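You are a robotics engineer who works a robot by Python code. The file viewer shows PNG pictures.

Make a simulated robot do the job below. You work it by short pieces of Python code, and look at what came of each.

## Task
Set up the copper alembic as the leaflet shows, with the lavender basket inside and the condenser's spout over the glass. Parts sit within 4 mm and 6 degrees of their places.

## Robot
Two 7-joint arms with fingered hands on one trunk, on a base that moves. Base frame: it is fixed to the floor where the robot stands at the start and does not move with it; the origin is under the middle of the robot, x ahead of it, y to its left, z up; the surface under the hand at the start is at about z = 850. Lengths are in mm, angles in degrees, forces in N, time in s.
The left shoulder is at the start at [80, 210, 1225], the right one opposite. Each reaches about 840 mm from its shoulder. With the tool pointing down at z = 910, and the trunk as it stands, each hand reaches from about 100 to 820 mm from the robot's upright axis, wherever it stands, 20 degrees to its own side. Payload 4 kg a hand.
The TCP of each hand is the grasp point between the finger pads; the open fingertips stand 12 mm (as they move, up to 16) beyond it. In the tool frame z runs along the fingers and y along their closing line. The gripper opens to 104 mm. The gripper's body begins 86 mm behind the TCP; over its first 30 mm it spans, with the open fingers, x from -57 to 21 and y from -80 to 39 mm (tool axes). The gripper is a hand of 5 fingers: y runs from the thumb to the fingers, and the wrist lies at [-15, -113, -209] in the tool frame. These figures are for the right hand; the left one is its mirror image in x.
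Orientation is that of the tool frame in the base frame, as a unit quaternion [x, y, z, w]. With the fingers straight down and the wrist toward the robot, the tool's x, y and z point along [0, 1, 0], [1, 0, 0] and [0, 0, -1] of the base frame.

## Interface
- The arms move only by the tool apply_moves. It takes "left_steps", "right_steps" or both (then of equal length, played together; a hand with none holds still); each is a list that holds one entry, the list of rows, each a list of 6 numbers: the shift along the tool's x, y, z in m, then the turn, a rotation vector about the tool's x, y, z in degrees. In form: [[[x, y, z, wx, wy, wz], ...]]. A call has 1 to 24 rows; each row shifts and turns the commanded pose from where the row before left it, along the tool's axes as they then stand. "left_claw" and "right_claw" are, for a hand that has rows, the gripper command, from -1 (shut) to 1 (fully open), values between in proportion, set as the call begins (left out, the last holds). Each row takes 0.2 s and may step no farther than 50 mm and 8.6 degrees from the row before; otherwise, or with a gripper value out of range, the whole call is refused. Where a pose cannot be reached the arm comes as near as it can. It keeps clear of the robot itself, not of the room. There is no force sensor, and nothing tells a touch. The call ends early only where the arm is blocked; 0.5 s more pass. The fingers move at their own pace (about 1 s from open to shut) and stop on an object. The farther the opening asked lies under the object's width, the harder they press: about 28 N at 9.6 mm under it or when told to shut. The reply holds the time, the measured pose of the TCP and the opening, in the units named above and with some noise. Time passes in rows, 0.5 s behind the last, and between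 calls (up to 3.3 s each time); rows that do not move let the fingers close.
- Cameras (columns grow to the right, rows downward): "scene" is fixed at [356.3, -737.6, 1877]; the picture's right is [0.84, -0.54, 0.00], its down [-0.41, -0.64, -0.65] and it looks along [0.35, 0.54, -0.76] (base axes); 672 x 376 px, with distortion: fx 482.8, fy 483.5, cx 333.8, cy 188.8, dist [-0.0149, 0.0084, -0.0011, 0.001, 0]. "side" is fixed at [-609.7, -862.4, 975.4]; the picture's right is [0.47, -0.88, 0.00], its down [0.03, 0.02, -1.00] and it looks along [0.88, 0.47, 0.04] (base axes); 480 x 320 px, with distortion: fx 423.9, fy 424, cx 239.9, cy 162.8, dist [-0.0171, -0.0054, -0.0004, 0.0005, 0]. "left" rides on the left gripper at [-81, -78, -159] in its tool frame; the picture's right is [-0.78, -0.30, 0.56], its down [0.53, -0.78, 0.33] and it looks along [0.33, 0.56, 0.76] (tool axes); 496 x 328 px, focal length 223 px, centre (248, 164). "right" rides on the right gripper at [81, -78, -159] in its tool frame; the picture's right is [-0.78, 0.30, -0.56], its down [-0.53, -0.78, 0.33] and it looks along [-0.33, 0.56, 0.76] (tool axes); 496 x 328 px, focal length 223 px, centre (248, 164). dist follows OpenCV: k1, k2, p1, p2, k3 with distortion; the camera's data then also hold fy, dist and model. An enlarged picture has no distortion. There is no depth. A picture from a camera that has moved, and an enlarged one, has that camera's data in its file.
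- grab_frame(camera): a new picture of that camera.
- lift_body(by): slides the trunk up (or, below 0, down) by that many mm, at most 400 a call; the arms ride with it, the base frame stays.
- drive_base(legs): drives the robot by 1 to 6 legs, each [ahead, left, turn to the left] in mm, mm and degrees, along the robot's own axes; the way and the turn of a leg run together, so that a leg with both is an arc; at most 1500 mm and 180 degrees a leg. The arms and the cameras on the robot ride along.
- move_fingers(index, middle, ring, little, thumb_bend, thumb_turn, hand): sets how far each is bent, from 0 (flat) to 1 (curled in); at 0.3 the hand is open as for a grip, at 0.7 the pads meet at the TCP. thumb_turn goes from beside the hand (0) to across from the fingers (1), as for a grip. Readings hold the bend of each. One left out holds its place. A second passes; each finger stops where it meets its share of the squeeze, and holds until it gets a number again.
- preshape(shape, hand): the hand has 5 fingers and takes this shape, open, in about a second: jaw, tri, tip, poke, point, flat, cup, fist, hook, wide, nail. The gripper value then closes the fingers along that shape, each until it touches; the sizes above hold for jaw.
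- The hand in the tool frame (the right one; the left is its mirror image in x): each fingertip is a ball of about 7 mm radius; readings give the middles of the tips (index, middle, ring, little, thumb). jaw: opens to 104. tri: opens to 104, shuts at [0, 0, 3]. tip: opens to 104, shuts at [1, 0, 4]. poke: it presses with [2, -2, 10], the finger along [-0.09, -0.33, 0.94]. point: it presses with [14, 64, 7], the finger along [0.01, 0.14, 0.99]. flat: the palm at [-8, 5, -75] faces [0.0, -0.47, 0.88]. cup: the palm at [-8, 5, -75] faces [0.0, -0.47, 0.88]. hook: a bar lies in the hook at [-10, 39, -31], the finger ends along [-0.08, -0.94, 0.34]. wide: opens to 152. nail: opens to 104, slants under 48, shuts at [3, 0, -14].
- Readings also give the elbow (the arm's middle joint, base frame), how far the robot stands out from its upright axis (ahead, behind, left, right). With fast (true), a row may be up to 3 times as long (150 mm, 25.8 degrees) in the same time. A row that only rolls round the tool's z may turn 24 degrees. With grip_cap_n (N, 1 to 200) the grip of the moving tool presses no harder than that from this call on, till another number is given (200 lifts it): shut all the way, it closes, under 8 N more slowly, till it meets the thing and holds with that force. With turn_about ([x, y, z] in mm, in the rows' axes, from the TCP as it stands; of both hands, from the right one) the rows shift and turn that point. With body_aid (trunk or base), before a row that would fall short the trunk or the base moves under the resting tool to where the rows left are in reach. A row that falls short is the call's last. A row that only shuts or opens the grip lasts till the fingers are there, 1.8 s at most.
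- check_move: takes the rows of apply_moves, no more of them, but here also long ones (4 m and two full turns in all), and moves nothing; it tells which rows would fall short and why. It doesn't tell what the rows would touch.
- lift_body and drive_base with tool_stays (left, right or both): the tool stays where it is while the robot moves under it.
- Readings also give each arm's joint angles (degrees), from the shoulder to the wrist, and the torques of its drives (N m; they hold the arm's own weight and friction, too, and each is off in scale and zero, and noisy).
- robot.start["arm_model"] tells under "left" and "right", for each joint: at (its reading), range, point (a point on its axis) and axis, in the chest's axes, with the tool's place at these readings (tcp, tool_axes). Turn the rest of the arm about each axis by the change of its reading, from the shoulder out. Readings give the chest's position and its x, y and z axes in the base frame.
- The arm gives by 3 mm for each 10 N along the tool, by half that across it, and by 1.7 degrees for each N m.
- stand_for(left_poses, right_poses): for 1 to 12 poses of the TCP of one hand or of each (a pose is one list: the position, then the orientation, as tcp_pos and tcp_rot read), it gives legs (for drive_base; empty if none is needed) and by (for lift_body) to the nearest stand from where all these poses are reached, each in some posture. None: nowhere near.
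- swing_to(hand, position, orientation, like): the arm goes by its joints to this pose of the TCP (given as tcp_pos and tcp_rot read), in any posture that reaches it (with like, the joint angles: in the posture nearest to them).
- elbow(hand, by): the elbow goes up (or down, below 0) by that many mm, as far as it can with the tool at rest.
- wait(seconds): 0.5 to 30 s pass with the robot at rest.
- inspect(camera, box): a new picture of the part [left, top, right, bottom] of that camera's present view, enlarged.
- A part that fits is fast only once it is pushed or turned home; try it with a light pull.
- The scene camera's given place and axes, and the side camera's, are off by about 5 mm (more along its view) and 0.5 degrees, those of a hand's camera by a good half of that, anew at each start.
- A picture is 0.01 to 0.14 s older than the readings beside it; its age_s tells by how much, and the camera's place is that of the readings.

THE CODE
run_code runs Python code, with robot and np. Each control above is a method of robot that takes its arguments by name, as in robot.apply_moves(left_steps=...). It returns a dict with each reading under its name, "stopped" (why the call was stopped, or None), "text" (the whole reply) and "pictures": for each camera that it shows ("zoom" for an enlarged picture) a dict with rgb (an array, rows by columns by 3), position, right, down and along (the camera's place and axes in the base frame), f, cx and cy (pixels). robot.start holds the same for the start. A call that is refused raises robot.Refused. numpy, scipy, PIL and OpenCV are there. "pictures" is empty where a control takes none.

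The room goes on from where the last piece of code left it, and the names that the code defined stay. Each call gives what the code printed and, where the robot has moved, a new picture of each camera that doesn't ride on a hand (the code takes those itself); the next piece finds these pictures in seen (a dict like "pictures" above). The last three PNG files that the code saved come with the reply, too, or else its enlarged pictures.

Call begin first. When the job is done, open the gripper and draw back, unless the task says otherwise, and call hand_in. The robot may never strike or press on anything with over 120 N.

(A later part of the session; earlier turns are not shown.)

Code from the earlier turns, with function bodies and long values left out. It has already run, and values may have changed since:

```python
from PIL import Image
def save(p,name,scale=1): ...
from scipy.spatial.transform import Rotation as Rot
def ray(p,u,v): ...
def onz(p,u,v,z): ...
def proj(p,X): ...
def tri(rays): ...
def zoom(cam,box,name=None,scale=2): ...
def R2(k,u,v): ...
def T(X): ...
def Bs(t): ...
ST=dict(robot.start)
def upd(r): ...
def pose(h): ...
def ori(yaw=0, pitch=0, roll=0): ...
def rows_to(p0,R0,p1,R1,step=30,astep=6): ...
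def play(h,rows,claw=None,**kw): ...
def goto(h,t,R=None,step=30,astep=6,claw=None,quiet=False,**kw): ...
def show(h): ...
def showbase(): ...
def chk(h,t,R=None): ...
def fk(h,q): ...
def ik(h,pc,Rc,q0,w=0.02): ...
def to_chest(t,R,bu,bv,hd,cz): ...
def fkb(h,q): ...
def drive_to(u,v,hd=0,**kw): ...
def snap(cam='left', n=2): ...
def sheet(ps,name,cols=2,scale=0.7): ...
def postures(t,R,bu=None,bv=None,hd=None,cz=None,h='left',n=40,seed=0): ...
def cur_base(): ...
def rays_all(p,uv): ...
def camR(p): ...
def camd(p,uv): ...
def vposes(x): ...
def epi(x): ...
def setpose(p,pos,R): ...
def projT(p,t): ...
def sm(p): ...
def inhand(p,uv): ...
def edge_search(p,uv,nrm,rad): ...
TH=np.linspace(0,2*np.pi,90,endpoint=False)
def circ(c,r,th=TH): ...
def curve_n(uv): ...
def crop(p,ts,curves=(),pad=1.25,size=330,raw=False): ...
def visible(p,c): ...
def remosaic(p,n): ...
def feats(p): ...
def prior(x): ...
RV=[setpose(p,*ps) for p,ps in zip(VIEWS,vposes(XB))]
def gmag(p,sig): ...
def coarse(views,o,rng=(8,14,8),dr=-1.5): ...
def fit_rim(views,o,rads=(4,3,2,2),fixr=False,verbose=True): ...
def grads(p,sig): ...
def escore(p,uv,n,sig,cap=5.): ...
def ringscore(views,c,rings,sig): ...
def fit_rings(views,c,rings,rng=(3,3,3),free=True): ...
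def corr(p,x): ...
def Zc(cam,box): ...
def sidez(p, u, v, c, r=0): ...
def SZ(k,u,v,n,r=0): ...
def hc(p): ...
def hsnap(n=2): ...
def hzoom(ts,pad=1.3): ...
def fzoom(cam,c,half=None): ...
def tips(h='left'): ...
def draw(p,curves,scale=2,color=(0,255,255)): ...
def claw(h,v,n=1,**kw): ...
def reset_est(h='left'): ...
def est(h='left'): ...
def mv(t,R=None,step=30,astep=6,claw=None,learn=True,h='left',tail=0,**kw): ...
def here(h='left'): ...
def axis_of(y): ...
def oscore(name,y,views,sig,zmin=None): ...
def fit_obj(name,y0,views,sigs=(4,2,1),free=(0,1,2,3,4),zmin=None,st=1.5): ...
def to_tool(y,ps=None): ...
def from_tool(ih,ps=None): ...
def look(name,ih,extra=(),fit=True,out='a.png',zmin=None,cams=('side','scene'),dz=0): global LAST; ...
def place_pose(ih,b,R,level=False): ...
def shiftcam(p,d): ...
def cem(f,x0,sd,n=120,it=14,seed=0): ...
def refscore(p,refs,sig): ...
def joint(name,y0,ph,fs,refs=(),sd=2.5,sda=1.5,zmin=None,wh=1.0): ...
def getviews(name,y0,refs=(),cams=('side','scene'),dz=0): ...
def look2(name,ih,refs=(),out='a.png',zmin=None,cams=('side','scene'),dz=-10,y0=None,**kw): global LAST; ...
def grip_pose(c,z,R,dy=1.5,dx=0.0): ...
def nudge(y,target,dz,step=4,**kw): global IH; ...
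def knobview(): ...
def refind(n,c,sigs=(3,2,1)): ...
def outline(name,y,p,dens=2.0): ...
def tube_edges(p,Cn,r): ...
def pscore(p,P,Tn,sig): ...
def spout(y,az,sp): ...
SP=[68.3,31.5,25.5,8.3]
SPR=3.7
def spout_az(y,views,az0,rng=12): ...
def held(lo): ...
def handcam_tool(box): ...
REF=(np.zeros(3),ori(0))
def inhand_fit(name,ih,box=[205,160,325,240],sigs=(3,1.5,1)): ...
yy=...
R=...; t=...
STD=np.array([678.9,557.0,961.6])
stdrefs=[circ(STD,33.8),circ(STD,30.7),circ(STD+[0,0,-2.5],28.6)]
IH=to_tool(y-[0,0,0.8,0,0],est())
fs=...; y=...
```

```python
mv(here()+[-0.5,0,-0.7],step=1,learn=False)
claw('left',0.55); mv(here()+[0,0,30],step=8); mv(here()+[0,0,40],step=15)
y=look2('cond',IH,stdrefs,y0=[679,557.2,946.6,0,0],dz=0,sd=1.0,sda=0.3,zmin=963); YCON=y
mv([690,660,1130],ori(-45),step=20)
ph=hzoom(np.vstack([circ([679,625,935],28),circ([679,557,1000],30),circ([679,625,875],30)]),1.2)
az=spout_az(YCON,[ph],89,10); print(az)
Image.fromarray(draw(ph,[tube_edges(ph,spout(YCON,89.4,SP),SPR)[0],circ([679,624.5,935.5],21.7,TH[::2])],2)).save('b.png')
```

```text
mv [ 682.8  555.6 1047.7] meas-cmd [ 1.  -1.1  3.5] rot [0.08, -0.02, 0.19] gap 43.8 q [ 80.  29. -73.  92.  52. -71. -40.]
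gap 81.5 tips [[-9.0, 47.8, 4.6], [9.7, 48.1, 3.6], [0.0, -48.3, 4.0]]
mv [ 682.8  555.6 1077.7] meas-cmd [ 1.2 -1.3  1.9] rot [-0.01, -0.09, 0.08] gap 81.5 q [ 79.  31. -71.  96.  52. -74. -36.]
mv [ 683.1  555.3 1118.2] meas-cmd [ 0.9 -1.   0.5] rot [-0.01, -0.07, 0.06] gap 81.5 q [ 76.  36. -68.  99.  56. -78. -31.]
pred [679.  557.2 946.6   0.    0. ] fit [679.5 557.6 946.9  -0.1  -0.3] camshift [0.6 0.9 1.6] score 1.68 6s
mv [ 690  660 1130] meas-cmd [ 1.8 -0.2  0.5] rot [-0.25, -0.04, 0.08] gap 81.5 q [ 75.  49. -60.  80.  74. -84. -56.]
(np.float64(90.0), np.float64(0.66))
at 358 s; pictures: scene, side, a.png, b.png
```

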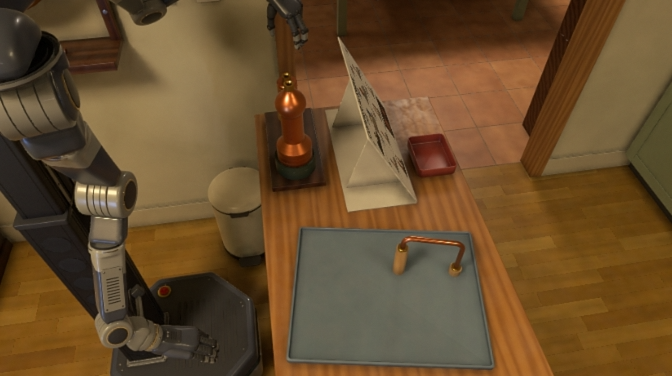

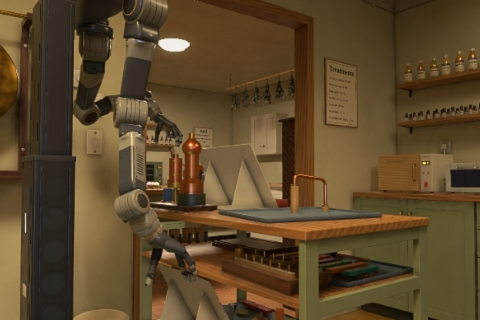

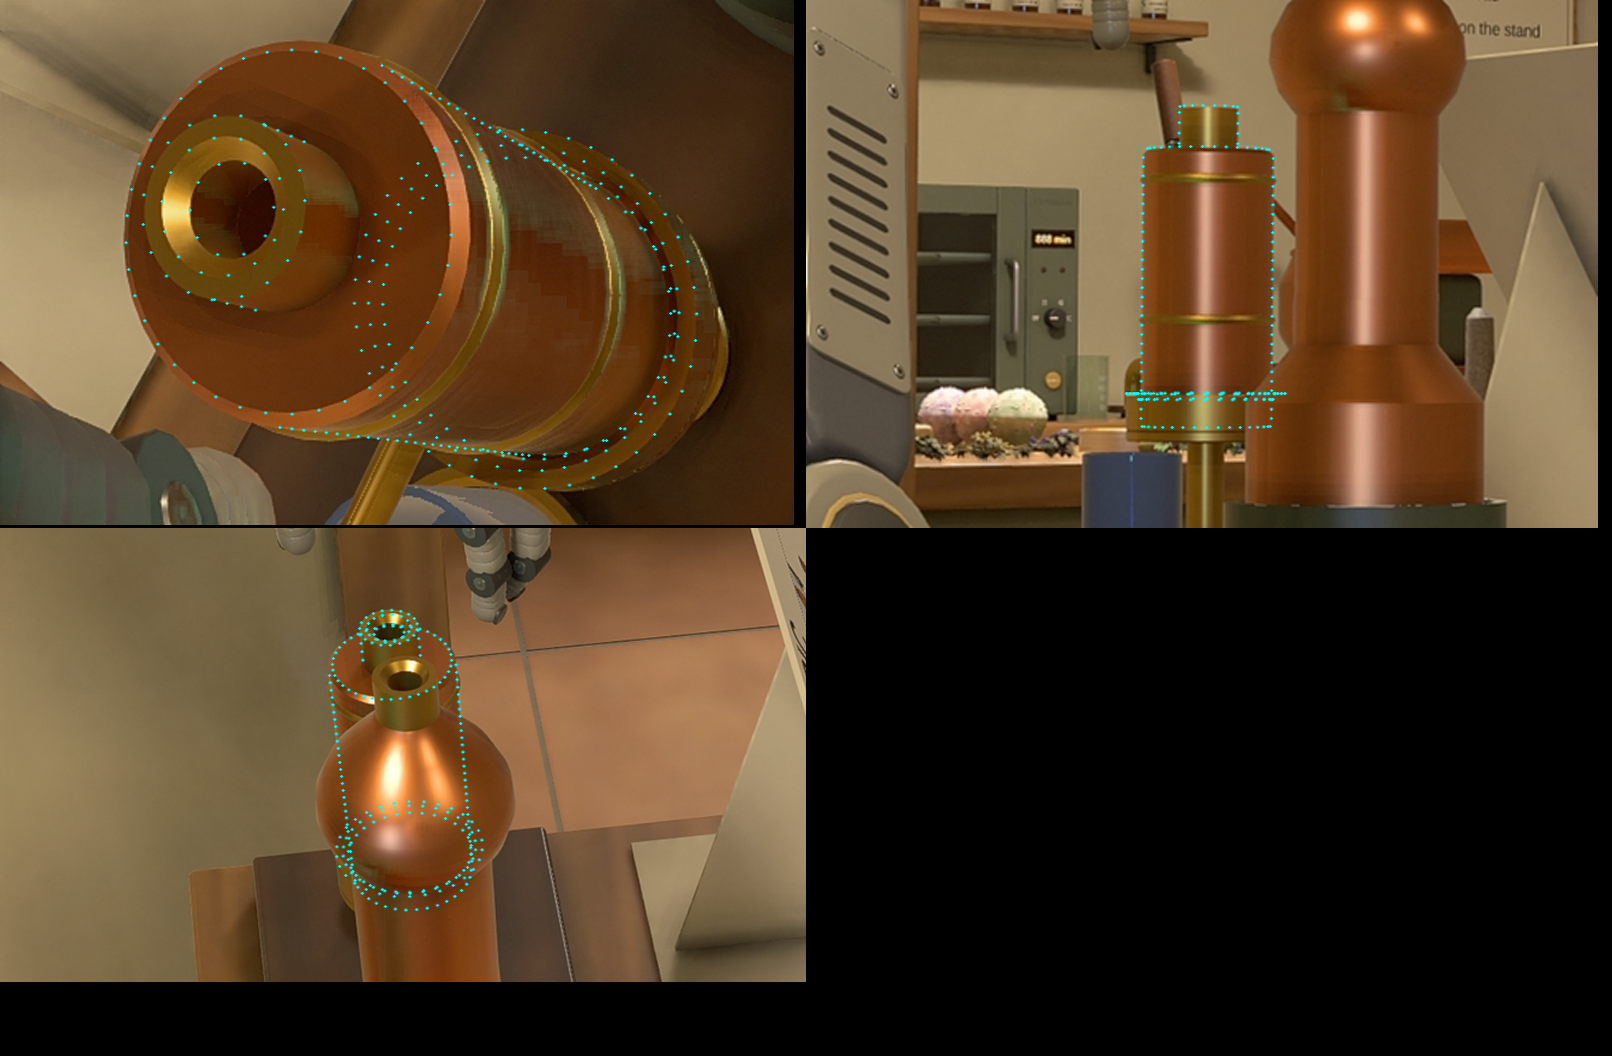

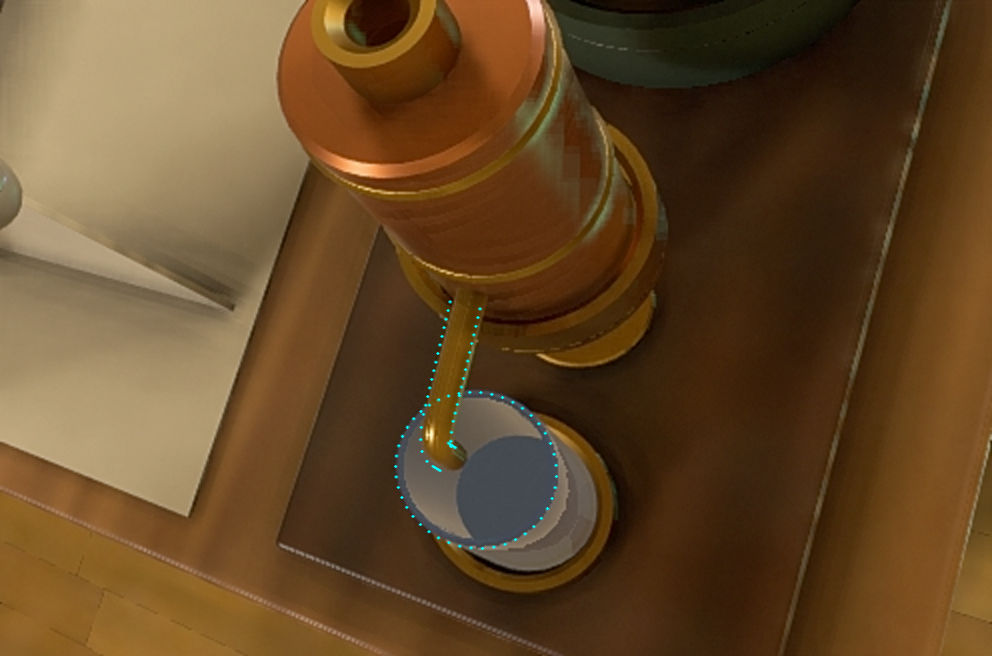

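```python
pb=Zc('scene',[90,255,290,376]); save(pb,'b.png',2)
def neck_local(g):
    # centre line in the neck's own plane: s along the span, h above the underside of the short leg's collar
    span,drop,hA,hB,rb=g[:5]
    A=np.array([0,hA]);B=np.array([span,hB]); pts_=[np.array([0,5.]),A,B,np.array([span,-drop+5.])]
    out=[]; prev=pts_[0]
    for i in (1,2):
        d0=(pts_[i]-pts_[i-1]);d0/=np.linalg.norm(d0); d1=(pts_[i+1]-pts_[i]);d1/=np.linalg.norm(d1)
        tl=rb*np.tan(np.arccos(d0@d1)/2); a=pts_[i]-d0*tl; b=pts_[i]+d1*tl
        n=(8,42)[i-1]; out+=[prev+(a-prev)*k/n for k in range(n)]
        w=np.cos(np.arccos(d0@d1)/2)
        for k in range(8):
            u=k/8; out.append(((1-u)**2*a+2*u*(1-u)*w*pts_[i]+u*u*b)/((1-u)**2+2*u*(1-u)*w+u*u))
        prev=b
    out+=[prev+(pts_[3]-prev)*k/30 for k in range(31)]
    return np.array(out)
def neck_frame(y):
    # y: foot of the short leg's collar (3), azimuth, lean toward U, lean toward V
    a=axis_of([0,0,0,y[4],y[5]]); d=np.array([np.cos(np.radians(y[3])),np.sin(np.radians(y[3])),0]); d-=a*(d@a); d/=np.linalg.norm(d); return np.array(y[:3]),d,a
def neck_line(y,g):
    c,d,a=neck_frame(y); L=neck_local(g); return c+np.outer(L[:,0],d)+np.outer(L[:,1],a)
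fsN=[fzoom('side',[945,35,930],30),fzoom('scene',[945,35,930],36)]
vsN=fsN+[RV[i] for i in (6,10,11,13)]
def fN(z,sig): return sum(pscore(p,*tube_edges(p,neck_line([z[0],z[1],953.3,z[2],0,0],[z[3],75.5,z[4],z[5],z[6]]),z[7]),sig) for p in vsN)
z=cem(lambda z:fN(z,2.5),[880,47.5,-12,136,40,23,14,5.7],[.7,.7,1.5,1.5,2,2,2,.1],n=100,it=12); z=cem(lambda z:fN(z,1.0),z,[.3,.3,.3,.4,.4,.4,1,.1],n=80,it=10)
np.set_printoptions(precision=2); print(z,fN(z,1.0)/len(vsN)); np.set_printoptions(precision=1)
YN=np.array([z[0],z[1],953.3,z[2],0,0]); NG=[z[3],75.5,z[4],z[5],z[6]]; NR=z[7]
sheet([draw(fsN[0],[tube_edges(fsN[0],neck_line(YN,NG),NR)[0][::2]],1.65),draw(fsN[1],[tube_edges(fsN[1],neck_line(YN,NG),NR)[0][::2]],1.2)]+[crop(p,neck_line(YN,NG),[tube_edges(p,neck_line(YN,NG),NR)[0][::2]],size=528) for p in vsN[3:5]],'a.png',2,1)
```

```text
[879.99  48.27 -11.93 134.72  39.62  20.65  20.56   5.66] 0.6984697565337002
at 358 s; pictures: b.png, a.png
```

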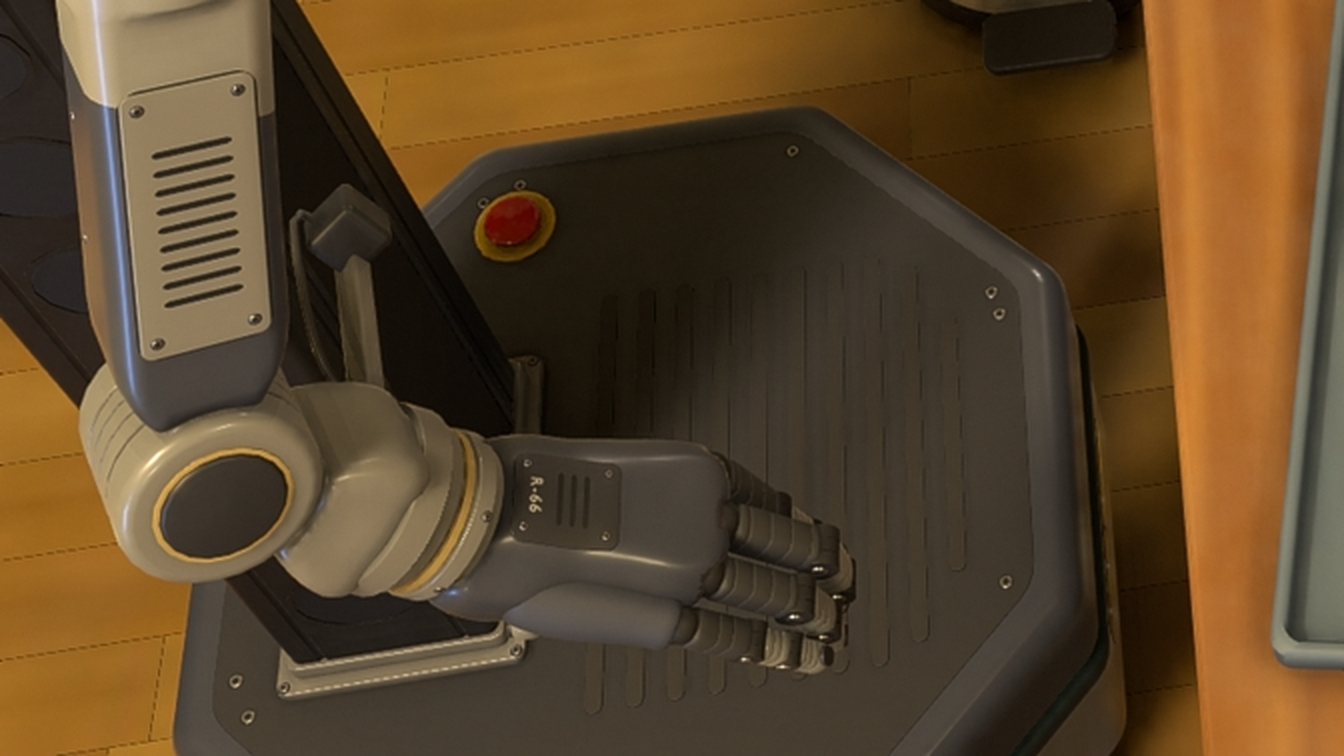

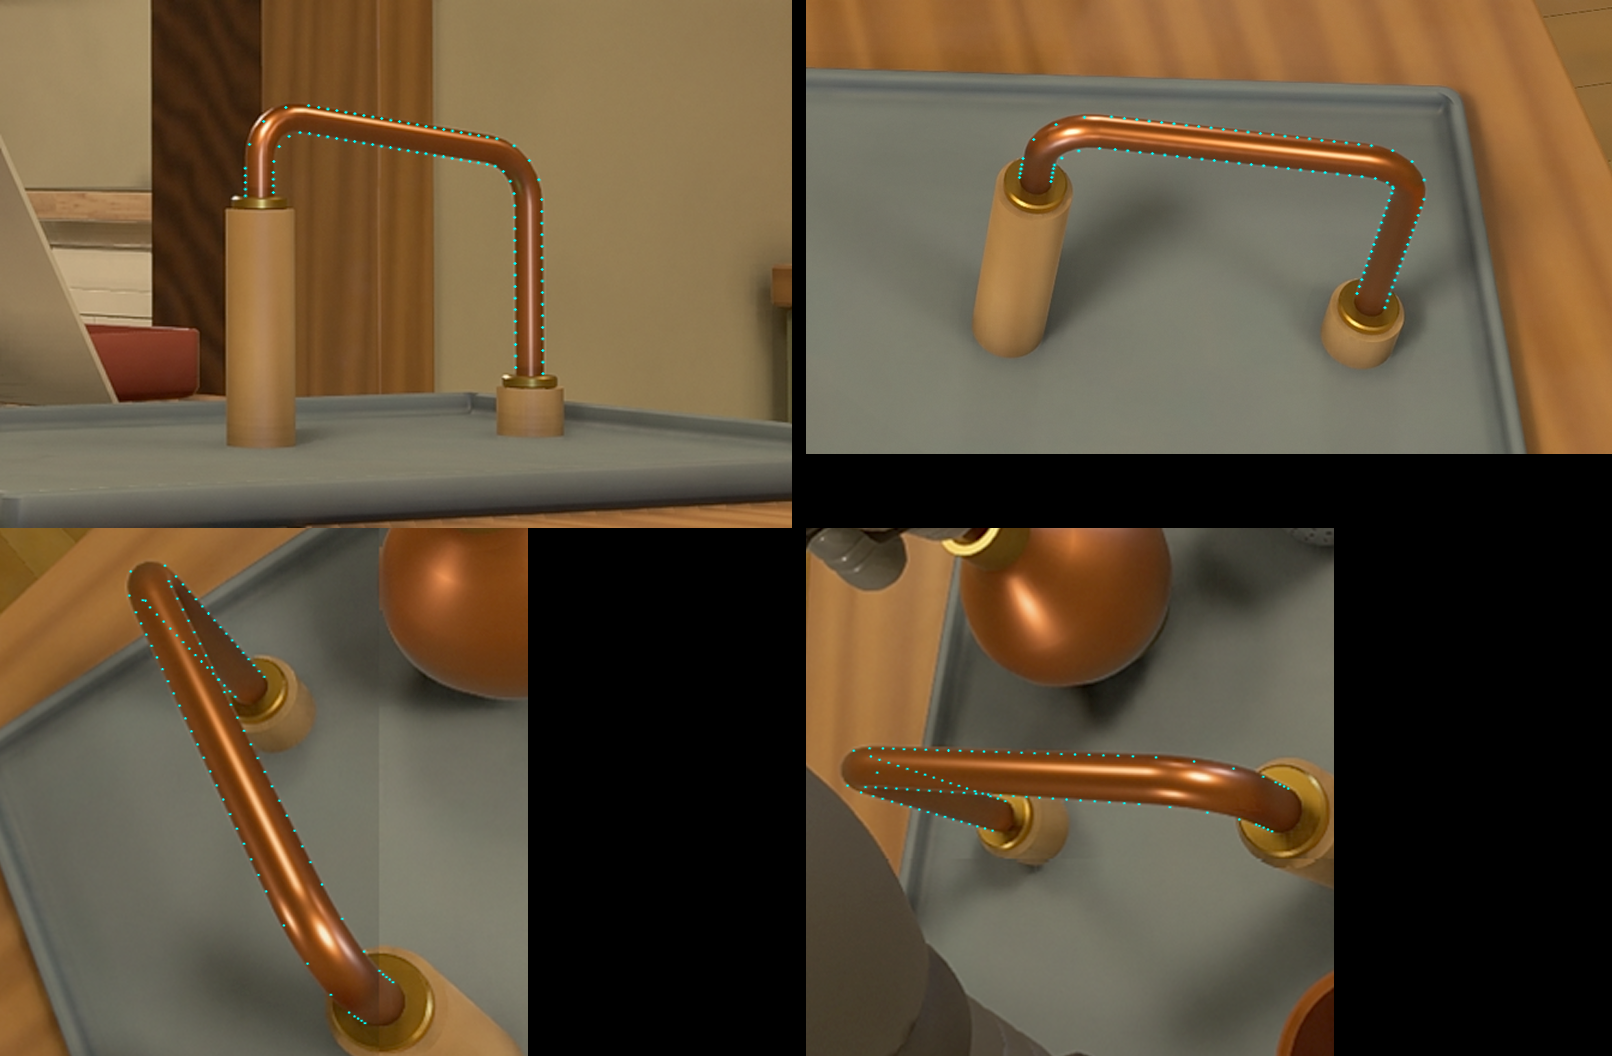

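```python
for uv in [(1050,270),(810,108),(480,155),(1085,620),(1125,720)]:
    print([ (T(onz(pb,uv[0]/2,uv[1]/2,z))[:2]-cur_base()[:2]).round(0).tolist() for z in (100,200,280)])
def camclear(q):
    p,R,pt=fk('left',q); c=p+R.apply([-81,-78,-159]); a,b=pt[3],pt[5]; d=(b-a)/np.linalg.norm(b-a); s=np.clip((c-a)@d,0,np.linalg.norm(b-a)); return np.linalg.norm(c-a-s*d)
print('bad cases',camclear([-3.5,32.7,62.6,97.3,9.2,-113.3,-86.7]),camclear([26.6,26.3,3.2,88.3,39.3,-115.4,-82]),'ok',camclear([40,54,-82,58,91,-62,-73]))
cN,dN,aN=neck_frame(YN)
def neck_pt(s,y=None):
    c,d,a=neck_frame(YN if y is None else y); return c+s*d+(NG[2]+(NG[3]-NG[2])*s/NG[0])*a
tg=neck_pt(78); print(tg)
for hd in (-35,-50):
  for bv in (-150,-50):
    for cz in (1280,1380):
      for roll in (0,-8):
        pc,Rc=to_chest(tg,ori(-101.9,roll=roll),235,bv,hd,cz); q,e=ik('left',pc,Rc,[50,70,-70,40,90,-70,-80])
        el=Rot.from_euler('z',hd,degrees=True).apply(fk('left',q)[2][3])+[235,bv,cz]
        print(hd,bv,cz,roll,q.round(0),round(e,1),el.round(0),round(camclear(q)))
```

```text
[[220.0, 185.0], [230.0, 130.0], [239.0, 85.0]]
[[65.0, 336.0], [85.0, 272.0], [100.0, 221.0]]
[[-155.0, 337.0], [-123.0, 273.0], [-98.0, 222.0]]
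[[227.0, -53.0], [237.0, -95.0], [246.0, -129.0]]
[[247.0, -118.0], [256.0, -156.0], [263.0, -187.0]]
bad cases 12.127901092624343 18.46359677522876 ok 102.06882359443024
[956.3  32.1 981.9]
-35 -150 1280 0 [  52.   81.  -64.    2.   96.  -98. -116.] 2.6 [ 697.   80. 1225.] 62
-35 -150 1280 -8 [  50.   81.  -65.    2.   96. -100. -112.] 18.1 [ 699.   75. 1227.] 56
-35 -150 1380 0 [  52.   72.  -65.    2.   96.  -87. -122.] 15.8 [ 685.   77. 1279.] 81
-35 -150 1380 -8 [  50.   72.  -66.    2.   95.  -88. -117.] 30.9 [ 688.   72. 1282.] 75
-35 -50 1280 0 [  50.   77.  -64.   19.   98.  -92. -100.] 0.0 [ 695.  171. 1204.] 60
-35 -50 1280 -8 [  41.   81.  -64.    2.   97.  -97. -104.] 8.1 [ 711.  129. 1224.] 53
-35 -50 1380 0 [  42.   71.  -63.    2.   97.  -84. -114.] 5.3 [ 697.  131. 1276.] 79
-35 -50 1380 -8 [  41.   72.  -64.    2.   97.  -86. -109.] 21.4 [ 698.  127. 1278.] 74
-50 -150 1280 0 [  76.   79.  -65.   10.   96. -101. -117.] 0.0 [ 703.   70. 1216.] 59
-50 -150 1280 -8 [  71.   81.  -66.    2.   94. -104. -116.] 12.0 [ 716.   49. 1226.] 55
-50 -150 1380 0 [  72.   72.  -65.    2.   95.  -91. -126.] 10.6 [ 701.   50. 1278.] 81
-50 -150 1380 -8 [  71.   72.  -67.    2.   94.  -92. -121.] 25.0 [ 705.   45. 1281.] 74
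-50 -50 1280 0 [ 76.  74. -65.  32.  97. -95. -99.] 0.0 [ 695.  169. 1188.] 55
-50 -50 1280 -8 [  66.   79.  -65.   11.   97. -101. -103.] 0.0 [ 723.  123. 1212.] 46
-50 -50 1380 0 [  69.   68.  -65.   14.   96.  -88. -113.] 0.0 [ 702.  132. 1261.] 73
-50 -50 1380 -8 [  62.   71.  -65.    2.   96.  -91. -113.] 10.4 [ 719.  101. 1276.] 69
at 358 s; pictures: none, as the robot has not moved
```

```python
tg=neck_pt(72); res=[]
LC=np.array([840,255,1118.])
for hd in (-45,-60):
  for bv in (-60,0,60):
    for cz in (1320,1380,1430):
      for pitch in (0,-12):
        pc,Rc=to_chest(tg,ori(-101.9,pitch=pitch),252,bv,hd,cz); q,e=ik('left',pc,Rc,[65,72,-80,35,100,-80,-100])
        P=Rot.from_euler('z',hd,degrees=True).apply(fk('left',q)[2])+[252,bv,cz]
        seg=P[3]+np.linspace(0,1,20)[:,None]*(P[5]-P[3]); ld=min(np.linalg.norm(s_-(LC+[0,max(0,s_[1]-255),0])) for s_ in seg)
        if e<0.5: print(hd,bv,cz,pitch,q.round(0),'elbow',P[3].round(0),'cam',round(camclear(q)),'leaflet',round(ld))
```

```text
-45 -60 1320 0 [ 74.  72. -77.  36. 105. -88. -99.] elbow [ 693.  191. 1221.] cam 67 leaflet 125
-45 -60 1320 -12 [  71.   71.  -71.   22.  111.  -95. -109.] elbow [ 700.  174. 1214.] cam 62 leaflet 105
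-45 -60 1380 0 [  70.   67.  -77.   27.  105.  -84. -107.] elbow [ 697.  169. 1260.] cam 75 leaflet 147
-45 -60 1430 0 [  63.   65.  -75.   12.  106.  -82. -116.] elbow [ 707.  134. 1297.] cam 83 leaflet 168
-45 0 1320 0 [ 70.  71. -77.  40. 105. -84. -92.] elbow [ 703.  232. 1217.] cam 73 leaflet 109
-45 0 1320 -12 [  69.   69.  -71.   30.  112.  -89. -102.] elbow [ 702.  224. 1205.] cam 67 leaflet 85
-45 0 1380 0 [  66.   66.  -77.   32.  104.  -80. -100.] elbow [ 703.  212. 1255.] cam 79 leaflet 132
-45 0 1380 -12 [  62.   66.  -70.   16.  111.  -88. -112.] elbow [ 709.  192. 1250.] cam 75 leaflet 112
-45 0 1430 0 [  60.   63.  -76.   19.  105.  -78. -108.] elbow [ 707.  183. 1291.] cam 85 leaflet 153
-45 60 1320 0 [ 64.  71. -77.  41. 105. -80. -86.] elbow [ 716.  266. 1217.] cam 80 leaflet 98
-45 60 1320 -12 [ 64.  68. -71.  33. 112. -84. -96.] elbow [ 710.  263. 1200.] cam 74 leaflet 72
-45 60 1380 0 [ 60.  66. -77.  32. 104. -76. -94.] elbow [ 713.  246. 1254.] cam 84 leaflet 122
-45 60 1380 -12 [  58.   64.  -70.   21.  112.  -82. -106.] elbow [ 712.  235. 1244.] cam 79 leaflet 99
-45 60 1430 0 [  54.   63.  -75.   20.  105.  -74. -103.] elbow [ 714.  217. 1289.] cam 88 leaflet 144
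-60 -60 1320 0 [  96.   72.  -77.   38.  104.  -91. -103.] elbow [ 690.  163. 1220.] cam 63 leaflet 136
-60 -60 1320 -12 [  92.   71.  -71.   21.  110.  -99. -114.] elbow [ 703.  142. 1215.] cam 60 leaflet 117
-60 -60 1380 0 [  92.   67.  -77.   29.  103.  -88. -111.] elbow [ 695.  142. 1259.] cam 73 leaflet 155
-60 -60 1430 0 [  85.   64.  -76.   15.  104.  -85. -120.] elbow [ 708.  111. 1295.] cam 82 leaflet 174
-60 0 1320 0 [ 94.  70. -77.  44. 104. -87. -95.] elbow [ 697.  210. 1213.] cam 68 leaflet 115
-60 0 1320 -12 [  91.   68.  -72.   33.  110.  -93. -105.] elbow [ 699.  199. 1201.] cam 62 leaflet 92
-60 0 1380 0 [  90.   65.  -78.   36.  103.  -83. -102.] elbow [ 698.  192. 1251.] cam 76 leaflet 136
-60 0 1380 -12 [  86.   65.  -71.   20.  110.  -91. -114.] elbow [ 708.  172. 1246.] cam 72 leaflet 117
-60 0 1430 0 [  85.   62.  -77.   26.  103.  -80. -110.] elbow [ 704.  168. 1286.] cam 82 leaflet 156
-60 60 1320 0 [ 89.  69. -78.  48. 104. -83. -88.] elbow [ 709.  250. 1210.] cam 75 leaflet 99
-60 60 1320 -12 [ 88.  66. -72.  39. 110. -87. -98.] elbow [ 704.  245. 1194.] cam 68 leaflet 74
-60 60 1380 0 [ 86.  65. -78.  40. 102. -79. -95.] elbow [ 707.  233. 1247.] cam 80 leaflet 122
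-60 60 1380 -12 [  84.   63.  -72.   28.  110.  -85. -107.] elbow [ 708.  221. 1236.] cam 75 leaflet 99
-60 60 1430 0 [  81.   61.  -78.   30.  103.  -76. -103.] elbow [ 710.  211. 1281.] cam 85 leaflet 142
-60 60 1430 -12 [  75.   61.  -70.   12.  111.  -85. -118.] elbow [ 719.  185. 1279.] cam 82 leaflet 125
at 358 s; pictures: none, as the robot has not moved
```

```python
mv([660,640,1260],ori(-35)); mv([620,430,1270],ori(-35))
drive_to(205,10,0); drive_to(205,10,-50); 
bu,bv,hd,cz=cur_base(); drive_to(246,10,hd); reset_est(); show('left'); show('right')
upd(robot.lift_body(by=-75)); reset_est(); show('left'); showbase()
def refind_neck(y0,views,sd=(1,1,.7,1,.7,.7)):
    def f(z,sig): return sum(pscore(p,*tube_edges(p,neck_line(y0+z,NG),NR),sig) for p in views)/len(views)
    z=cem(lambda z:f(z,2.5),np.zeros(6),sd,n=70,it=10); z=cem(lambda z:f(z,1.0),z,[.3]*6,n=60,it=7); return y0+z,f(z,1.0)
fsN=[fzoom('side',[945,35,930],30),fzoom('scene',[945,35,930],36)]
print(refind_neck(YN,fsN))
chk('left',tg+[0,0,60],ori(-101.9))
```

```text
mv [ 660  640 1260] meas-cmd [-1.6 -0.4  0. ] rot [0.23, -0.1, -0.05] gap 81.5 q [ 78.  58. -52.  98.  77. -94. -30.]
mv [ 620  430 1270] meas-cmd [-0.3 -1.7  1.8] rot [0.23, -0.1, -0.05] gap 81.5 q [ 59.  57. -62. 126.  63. -94.  14.]
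base [199.9   9.2] -0.1999999999999993 chest z 1456.2 out [470.0, 270.0, 505.0, 335.0]
base [206.1  12.8] -50.199999999999996 chest z 1456.4 out [472.0, 270.0, 508.0, 333.0]
base [246.8   9.3] -49.9 chest z 1455.5 out [473.0, 270.0, 509.0, 332.0]
left T [ 631.2 -195.5 1269.8] yaw/tiltV/tiltU [-85.1  -0.   -0.1] gap 81.5 q [ 59.   56.7 -61.7 125.9  63.5 -94.1  13.1] elbow [ 697.9  138.5 1283.2]
right T [ 125.7 -265.2  700.6] yaw/tiltV/tiltU [-50.4   0.2   0.1] gap 103.8 q [  77.9  -10.9   25.4   37.6   54.2  -53.2 -146.5] elbow [ 187.2 -135.  1167.1]
left T [ 627.9 -194.8 1196.4] yaw/tiltV/tiltU [-85.1  -0.1   0. ] gap 81.5 q [ 59.   56.7 -61.7 126.   63.5 -94.1  13.2] elbow [ 700.1  135.3 1208.2]
base [246.7   9.3] -49.9 chest z 1380.6 out [471.0, 270.0, 507.0, 334.0]
(array([880.7,  49.5, 952.8, -12.3,  -0.4,  -0.8]), np.float64(0.7348837116753638))
every row is in reach
left fingertips at the last pose, as now bent (base frame): [[847.0, -391.0, 1039.0], [861.0, -403.0, 1039.0], [906.0, -367.0, 1099.0], [915.0, -373.0, 1105.0], [910.0, -319.0, 1040.0]]
at 370 s; pictures: scene, side, 734_zoom.png, 735_zoom.png
```

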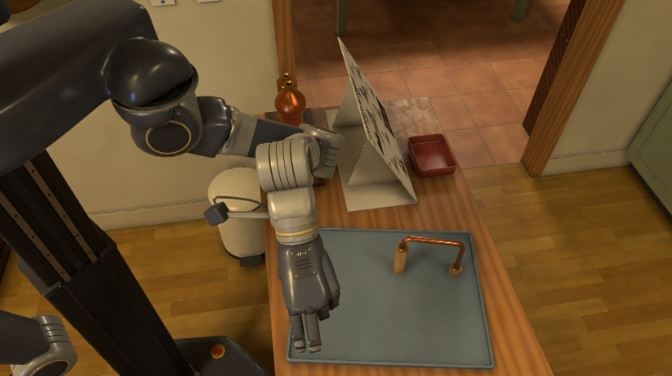

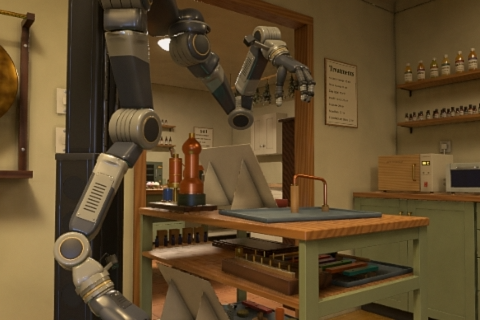

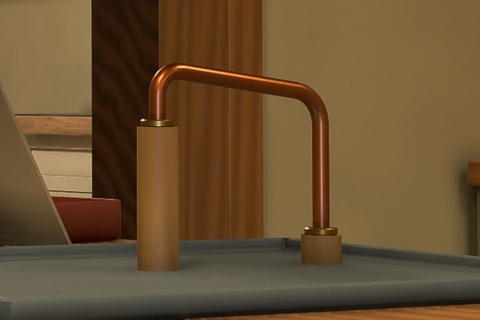

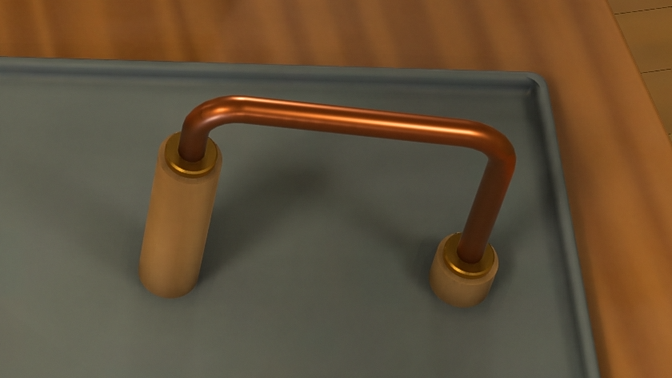

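```python
R=ori(-101.9)
mv([780,-100,1150],ori(-92),claw=-0.25); show('left')
mv([900,0,1085],ori(-99)); show('left')
mv(tg+[0,0,40],R,step=15); show('left')
def look_neck(y0,refs=(),out='a.png',sd=(1.2,1.2,1,1,1,1),cams=('side','scene'),hb=None):
    Ln=neck_line(y0,NG); c=Ln.mean(0)
    ph=hzoom(np.vstack([Ln+[0,0,8],Ln-[0,0,18],*refs]),1.15) if hb is None else hb
    fs=[fzoom(cam,c-[0,0,15],{'side':27,'scene':36 if c[1]<300 else 33}[cam]) for cam in cams]
    def edges(p,y):
        P,Tn=tube_edges(p,neck_line(y,NG),NR); cc,d,a=neck_frame(y); e2=np.cross(a,d); o=T(p['position'])
        Ps=[P];Ts=[Tn]
        for b in (cc,cc+NG[0]*d-NG[1]*a):
            if SPIG>0:
                Q,Tq=tube_edges(p,b-np.outer(np.linspace(1.5,SPIG-1.5,8),a),SPIGR); v=(o-b)/np.linalg.norm(o-b)
                if v@a<0.3: Ps.append(Q);Ts.append(Tq)
            Q,Tq=tube_edges(p,b+np.outer(np.linspace(0.8,3.2,4),a),11.2); Ps.append(Q);Ts.append(Tq)
            v=o-b; th0=np.arctan2(v@e2,v@d); th=th0+np.linspace(-1.4,1.4,16)
            Ps.append(b+0.3*a+11.0*(np.outer(np.cos(th),d)+np.outer(np.sin(th),e2))); Ts.append(np.outer(-np.sin(th),d)+np.outer(np.cos(th),e2))
        return np.vstack(Ps),np.vstack(Ts)
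    def f(z,k):
        y=y0+z[:6]; q=shiftcam(ph,z[6:]); sh=(3,1.2)[k]; sf=(1.8,0.8)[k]
        return pscore(q,*edges(q,y),sh)+sum(pscore(p,*edges(p,y),sf) for p in fs)+(0.6*refscore(q,refs,sh) if len(refs) else 0)-0.004*(z[6:]**2).sum()
    z=cem(lambda z:f(z,0),np.zeros(9),list(sd)+[.7]*3,n=100,it=12); z=cem(lambda z:f(z,1),z,[.35]*9,n=80,it=8)
    y=y0+z[:6]; q=shiftcam(ph,z[6:]); cc,d,a=neck_frame(y)
    print('pred',y0,'fit',y,'camshift',z[6:],'score %.2f'%f(z,1)); print('   tips A',cc-SPIG*a,'B',cc+NG[0]*d-(NG[1]+SPIG)*a)
    sheet([draw(q,[edges(q,y)[0][::2],*[r[::3] for r in refs]],1.6)]+[draw(p,[edges(p,y)[0][::3],*[r[::6] for r in refs]],1.65 if p['cam']=='side' else 1.2) for p in fs],out,2,1)
    global LAST; LAST=dict(hand=q,fixed=fs,y=y); return y
SPIG=0; SPIGR=5.6
yn=look_neck(YN,sd=(.7,.7,.5,.5,.4,.4)); print(tips())
```

```text
mv [ 780 -100 1150] meas-cmd [ 0.1 -1.5 -1. ] rot [-0.32, -0.18, 0.2] gap 38.1 q [ 80.  52. -58. 102.  76. -93. -35.]
left T [ 780.1 -101.5 1149. ] yaw/tiltV/tiltU [-91.8  -0.3   0.2] gap 38.1 q [ 80.2  51.8 -58.2 102.5  76.1 -92.8 -34.7] elbow [ 646.4  211.2 1187.4]
mv [ 900    0 1085] meas-cmd [-1.7 -0.5 -0.1] rot [0.21, 0.14, -0.0] gap 38.1 q [ 81.  58. -56.  66.  82. -94. -73.]
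left T [ 898.3   -0.5 1084.9] yaw/tiltV/tiltU [-99.    0.2  -0.2] gap 38.1 q [ 80.8  58.2 -55.7  66.3  82.3 -94.  -73.2] elbow [ 664.8  223.9 1213.3]
mv [ 950.4   33.4 1022.8] meas-cmd [1.2 0.3 1.8] rot [-0.14, 0.22, 0.11] gap 38.1 q [ 73.  62. -54.  39.  82. -91. -94.]
left T [ 951.6   33.7 1024.6] yaw/tiltV/tiltU [-101.8   -0.2   -0.2] gap 38.1 q [ 73.1  62.  -53.8  39.3  82.5 -90.9 -94.3] elbow [ 694.9  195.9 1231.1]
pred [880.   48.3 953.3 -11.9   0.    0. ] fit [880.1  48.5 953.1 -12.1   0.1  -0.1] camshift [-0.7  1.3 -0.8] score 1.92
   tips A [880.1  48.5 953.1] B [1011.7   20.4  877.3]
[[ 938.3    9.1 1020.5]
 [ 954.2    5.5 1020.8]
 [ 977.4   35.5 1079.5]
 [ 989.    35.2 1086.1]
 [ 956.9   59.4 1020.9]]
at 376 s; pictures: scene, side, a.png
```

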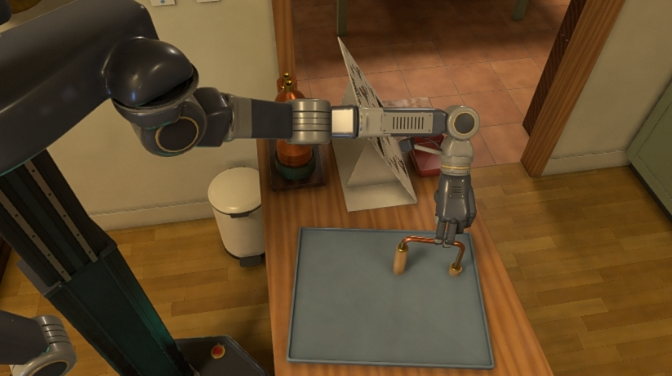

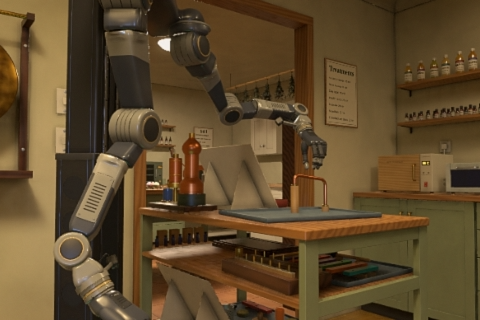

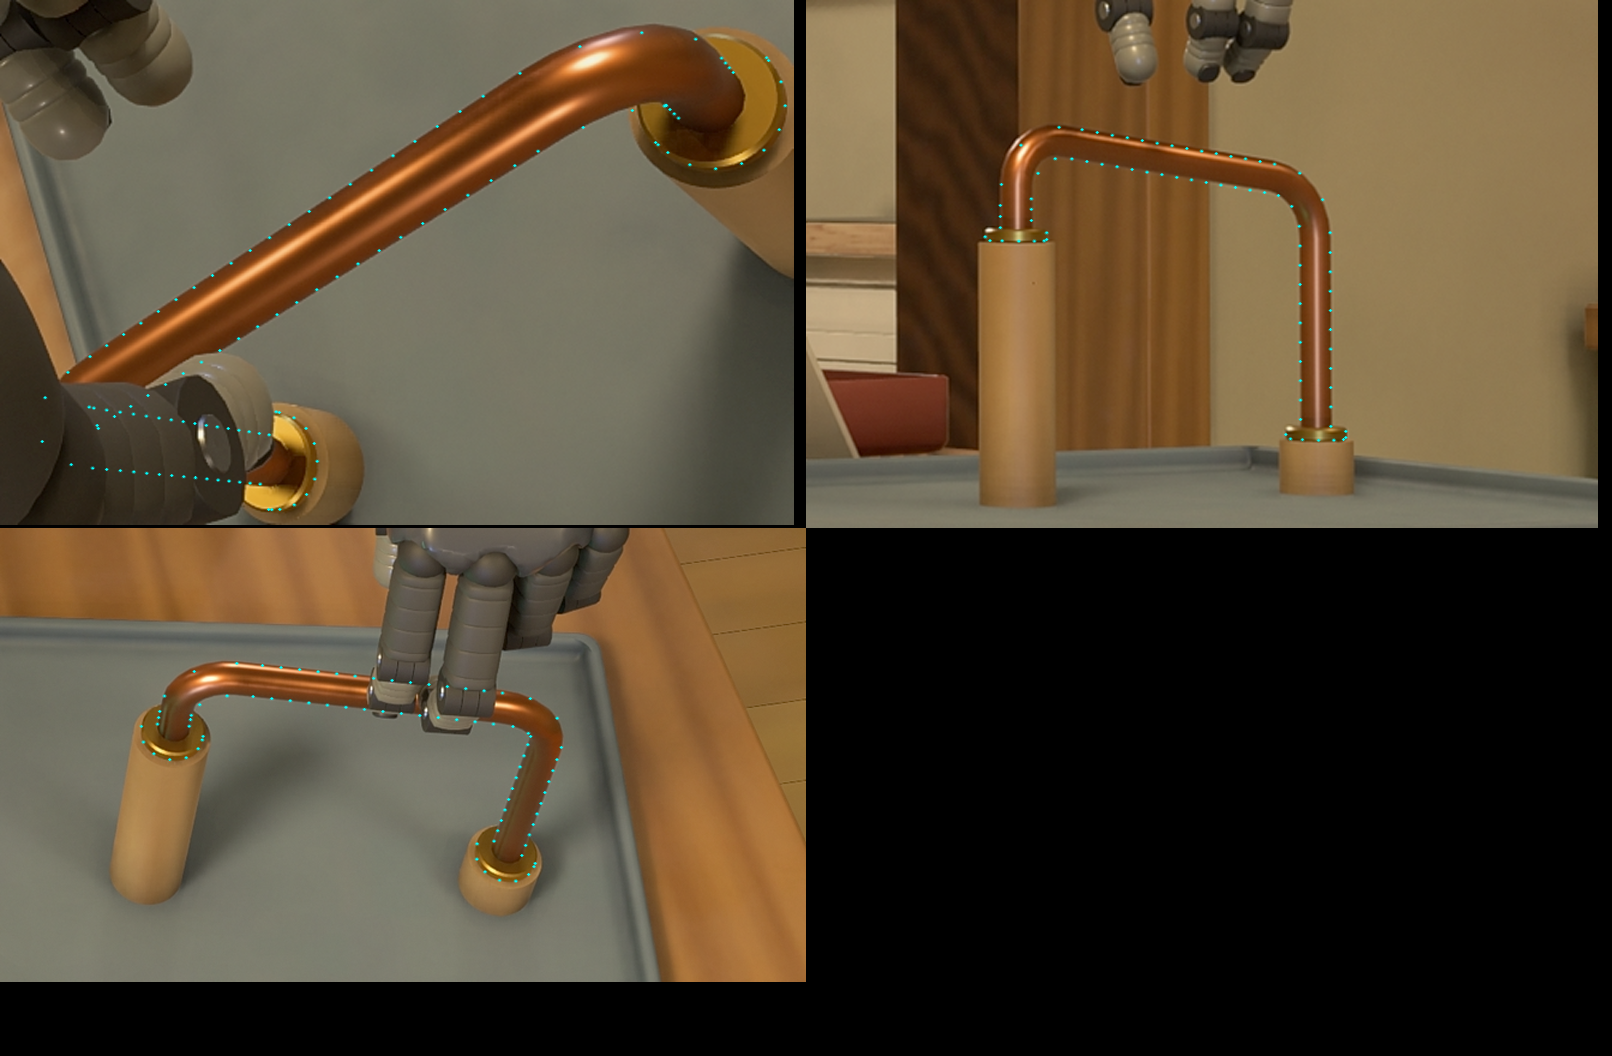

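```python
YN=yn.copy(); YN[4:]=0
tg=neck_pt(75); R=ori(-102,roll=-3); t=tg+[0,0,2.0]
chk('left',t,R)
mv(t+[0,0,16],R,step=10); mv(t,R,step=5)
yn=look_neck(YN,sd=(.5,.5,.4,.4,.3,.3))
dsh=T(LAST['hand']['position']-hc(robot.grab_frame(camera='left')['pictures']['left'])['position'])
p,Rm=pose('left'); print('tube in tool',Rm.inv().apply(Bs(neck_pt(75,yn)-dsh)-p),'by est',est()[1].inv().apply(Bs(neck_pt(75,yn))-est()[0])); print(ST['left_fingertips'])
```

```text
every row is in reach
left fingertips at the last pose, as now bent (base frame): [[861.0, -376.0, 979.0], [875.0, -386.0, 979.0], [910.0, -370.0, 1037.0], [920.0, -376.0, 1043.0], [900.0, -338.0, 980.0]]
mv [ 953.4   32.8 1000.2] meas-cmd [-0.2  0.   0.4] rot [-0.02, 0.01, -0.26] gap 38.1 q [ 68.  64. -53.  29.  83. -91. -99.]
mv [953.4  32.8 984.2] meas-cmd [1.  0.4 1.4] rot [0.09, 0.02, -0.26] gap 38.1 q [  67.   63.  -53.   25.   82.  -89. -101.]
pred [880.1  48.5 953.1 -12.1   0.    0. ] fit [880.   48.1 953.3 -11.9   0.1   0.1] camshift [-0.3  1.9 -0.9] score 1.71
   tips A [880.   48.1 953.3] B [1011.6   20.2  877.6]
tube in tool [-0.   2.5  2.4] by est [-0.1  0.3  2.3]
[[-8.0, 26.8, 4.2], [8.3, 27.1, 3.9], [24.7, -6.9, -55.0], [36.1, -8.9, -61.6], [0.0, -26.3, 3.6]]
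at 379 s; pictures: scene, side, a.png
```

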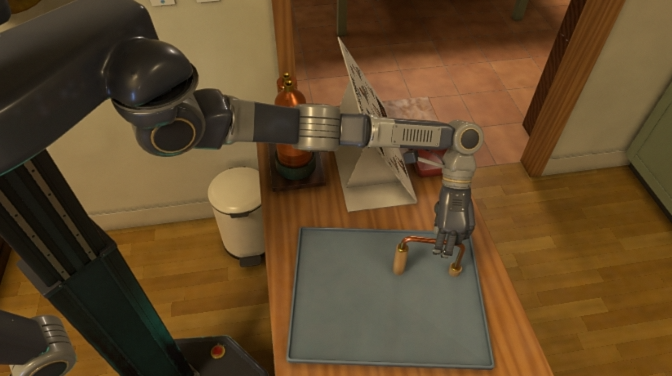

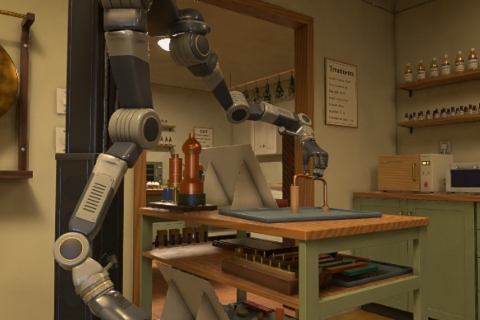

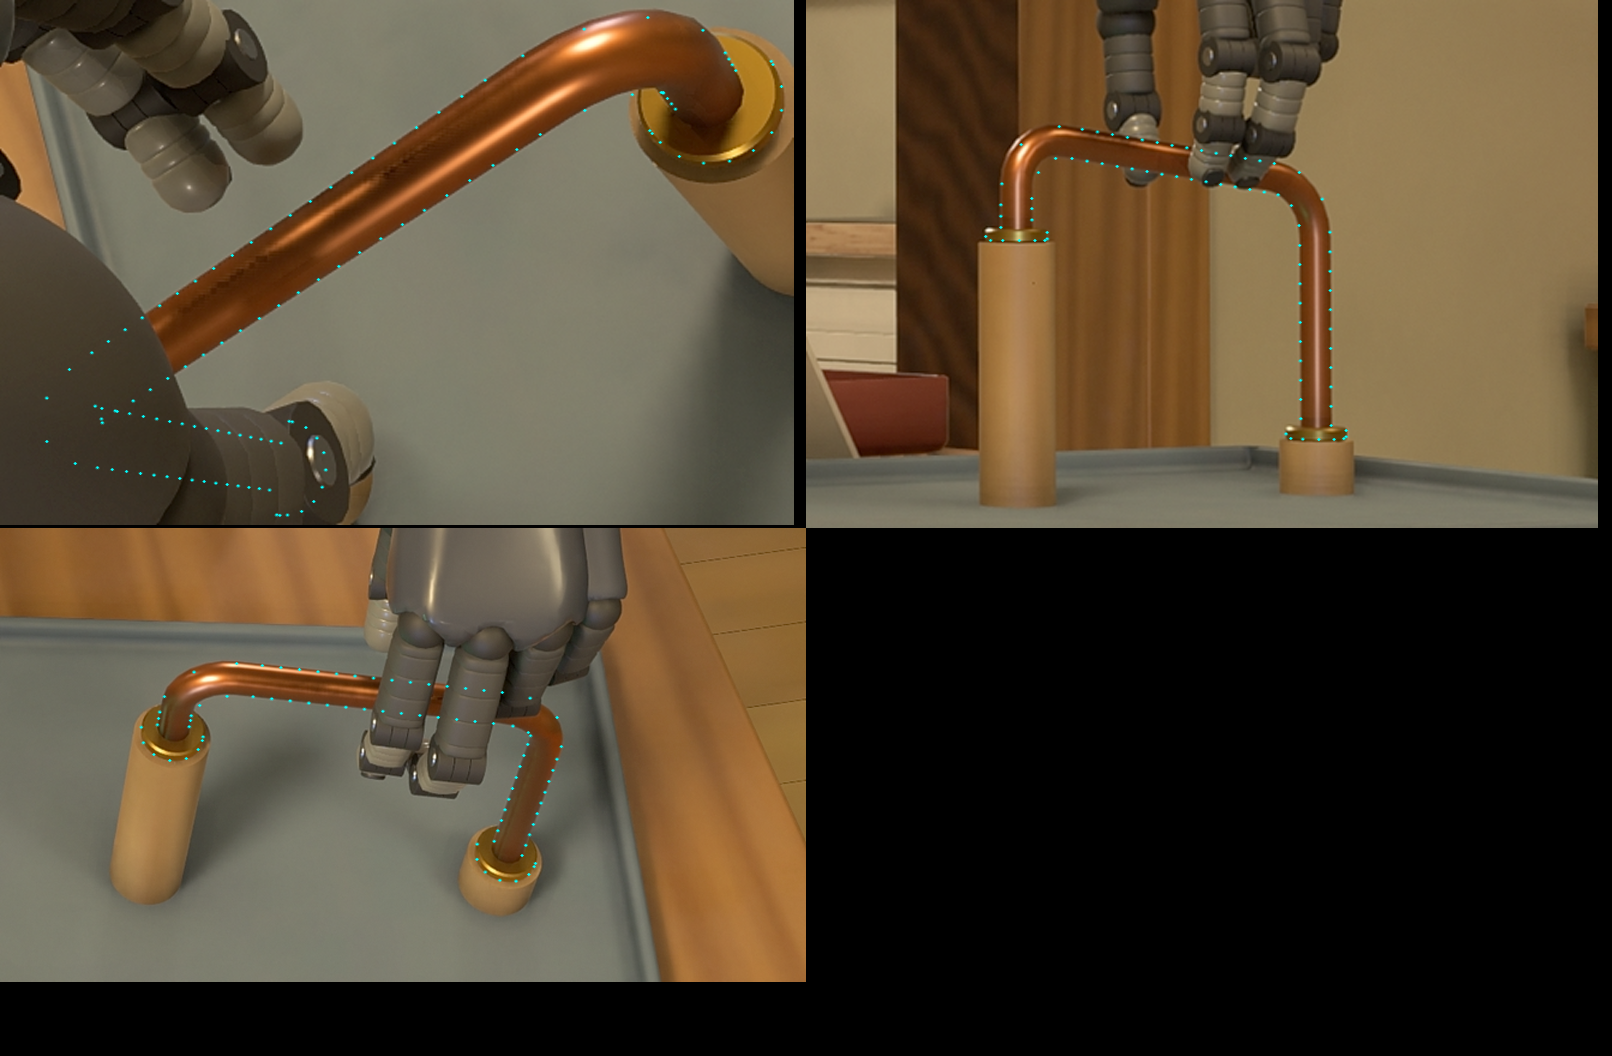

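```python
mv(here()+T(est()[1].apply([0,1.4,1.0])),step=2)
claw('left',-1,grip_cap_n=12); claw('left',-1,n=2)
mv(here()+[0,0,6],step=2,learn=False)
yn=look_neck(YN+[0,0,5.5,0,0,0],sd=(.8,.8,1,.6,.8,.8))
def neck_to_tool(y,ps=None):
    p,R=est() if ps is None else ps; c,d,a=neck_frame(y); return R.inv().apply(Bs(c)-p),R.inv().apply(Bs(d)),R.inv().apply(Bs(a))
def neck_from_tool(ih,ps=None):
    p,R=est() if ps is None else ps; c=T(p+R.apply(ih[0])); d=T(R.apply(ih[1])); a=T(R.apply(ih[2]))
    d0=d-a*d[2]/a[2]; return np.r_[c,np.degrees(np.arctan2(d0[1],d0[0])),np.degrees(np.arctan(a[:2]/a[2]))]
IHN=neck_to_tool(yn); print('tube in tool',est()[1].inv().apply(Bs(neck_pt(75,yn))-est()[0]))
```

```text
mv [953.3  31.5 983.6] meas-cmd [ 0.9 -0.6  0.3] rot [0.06, 0.13, -0.2] gap 38.1 q [  66.   63.  -53.   25.   82.  -89. -101.]
gap 5.2 tips [[-8.4, 8.4, 4.7], [8.8, 9.3, 4.5], [-0.1, -12.3, 2.7]]
gap 4.2 tips [[-8.3, 7.4, 4.9], [9.3, 9.2, 3.9], [-0.1, -12.3, 2.7]]
mv [953.6  31.4 989.6] meas-cmd [ 0.6  0.9 -0.7] rot [0.05, 0.1, -0.04] gap 4.1 q [  67.   64.  -56.   26.   85.  -89. -100.]
pred [880.1  48.5 958.6 -12.1   0.    0. ] fit [880.6  49.5 957.4 -12.3  -0.3   1.1] camshift [-0.9  1.7 -0.1] score 1.79
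   tips A [880.6  49.5 957.4] B [1012.5   19.4  883. ]
tube in tool [-0.3 -2.6  2.6]
at 383 s; pictures: scene, side, a.png
```

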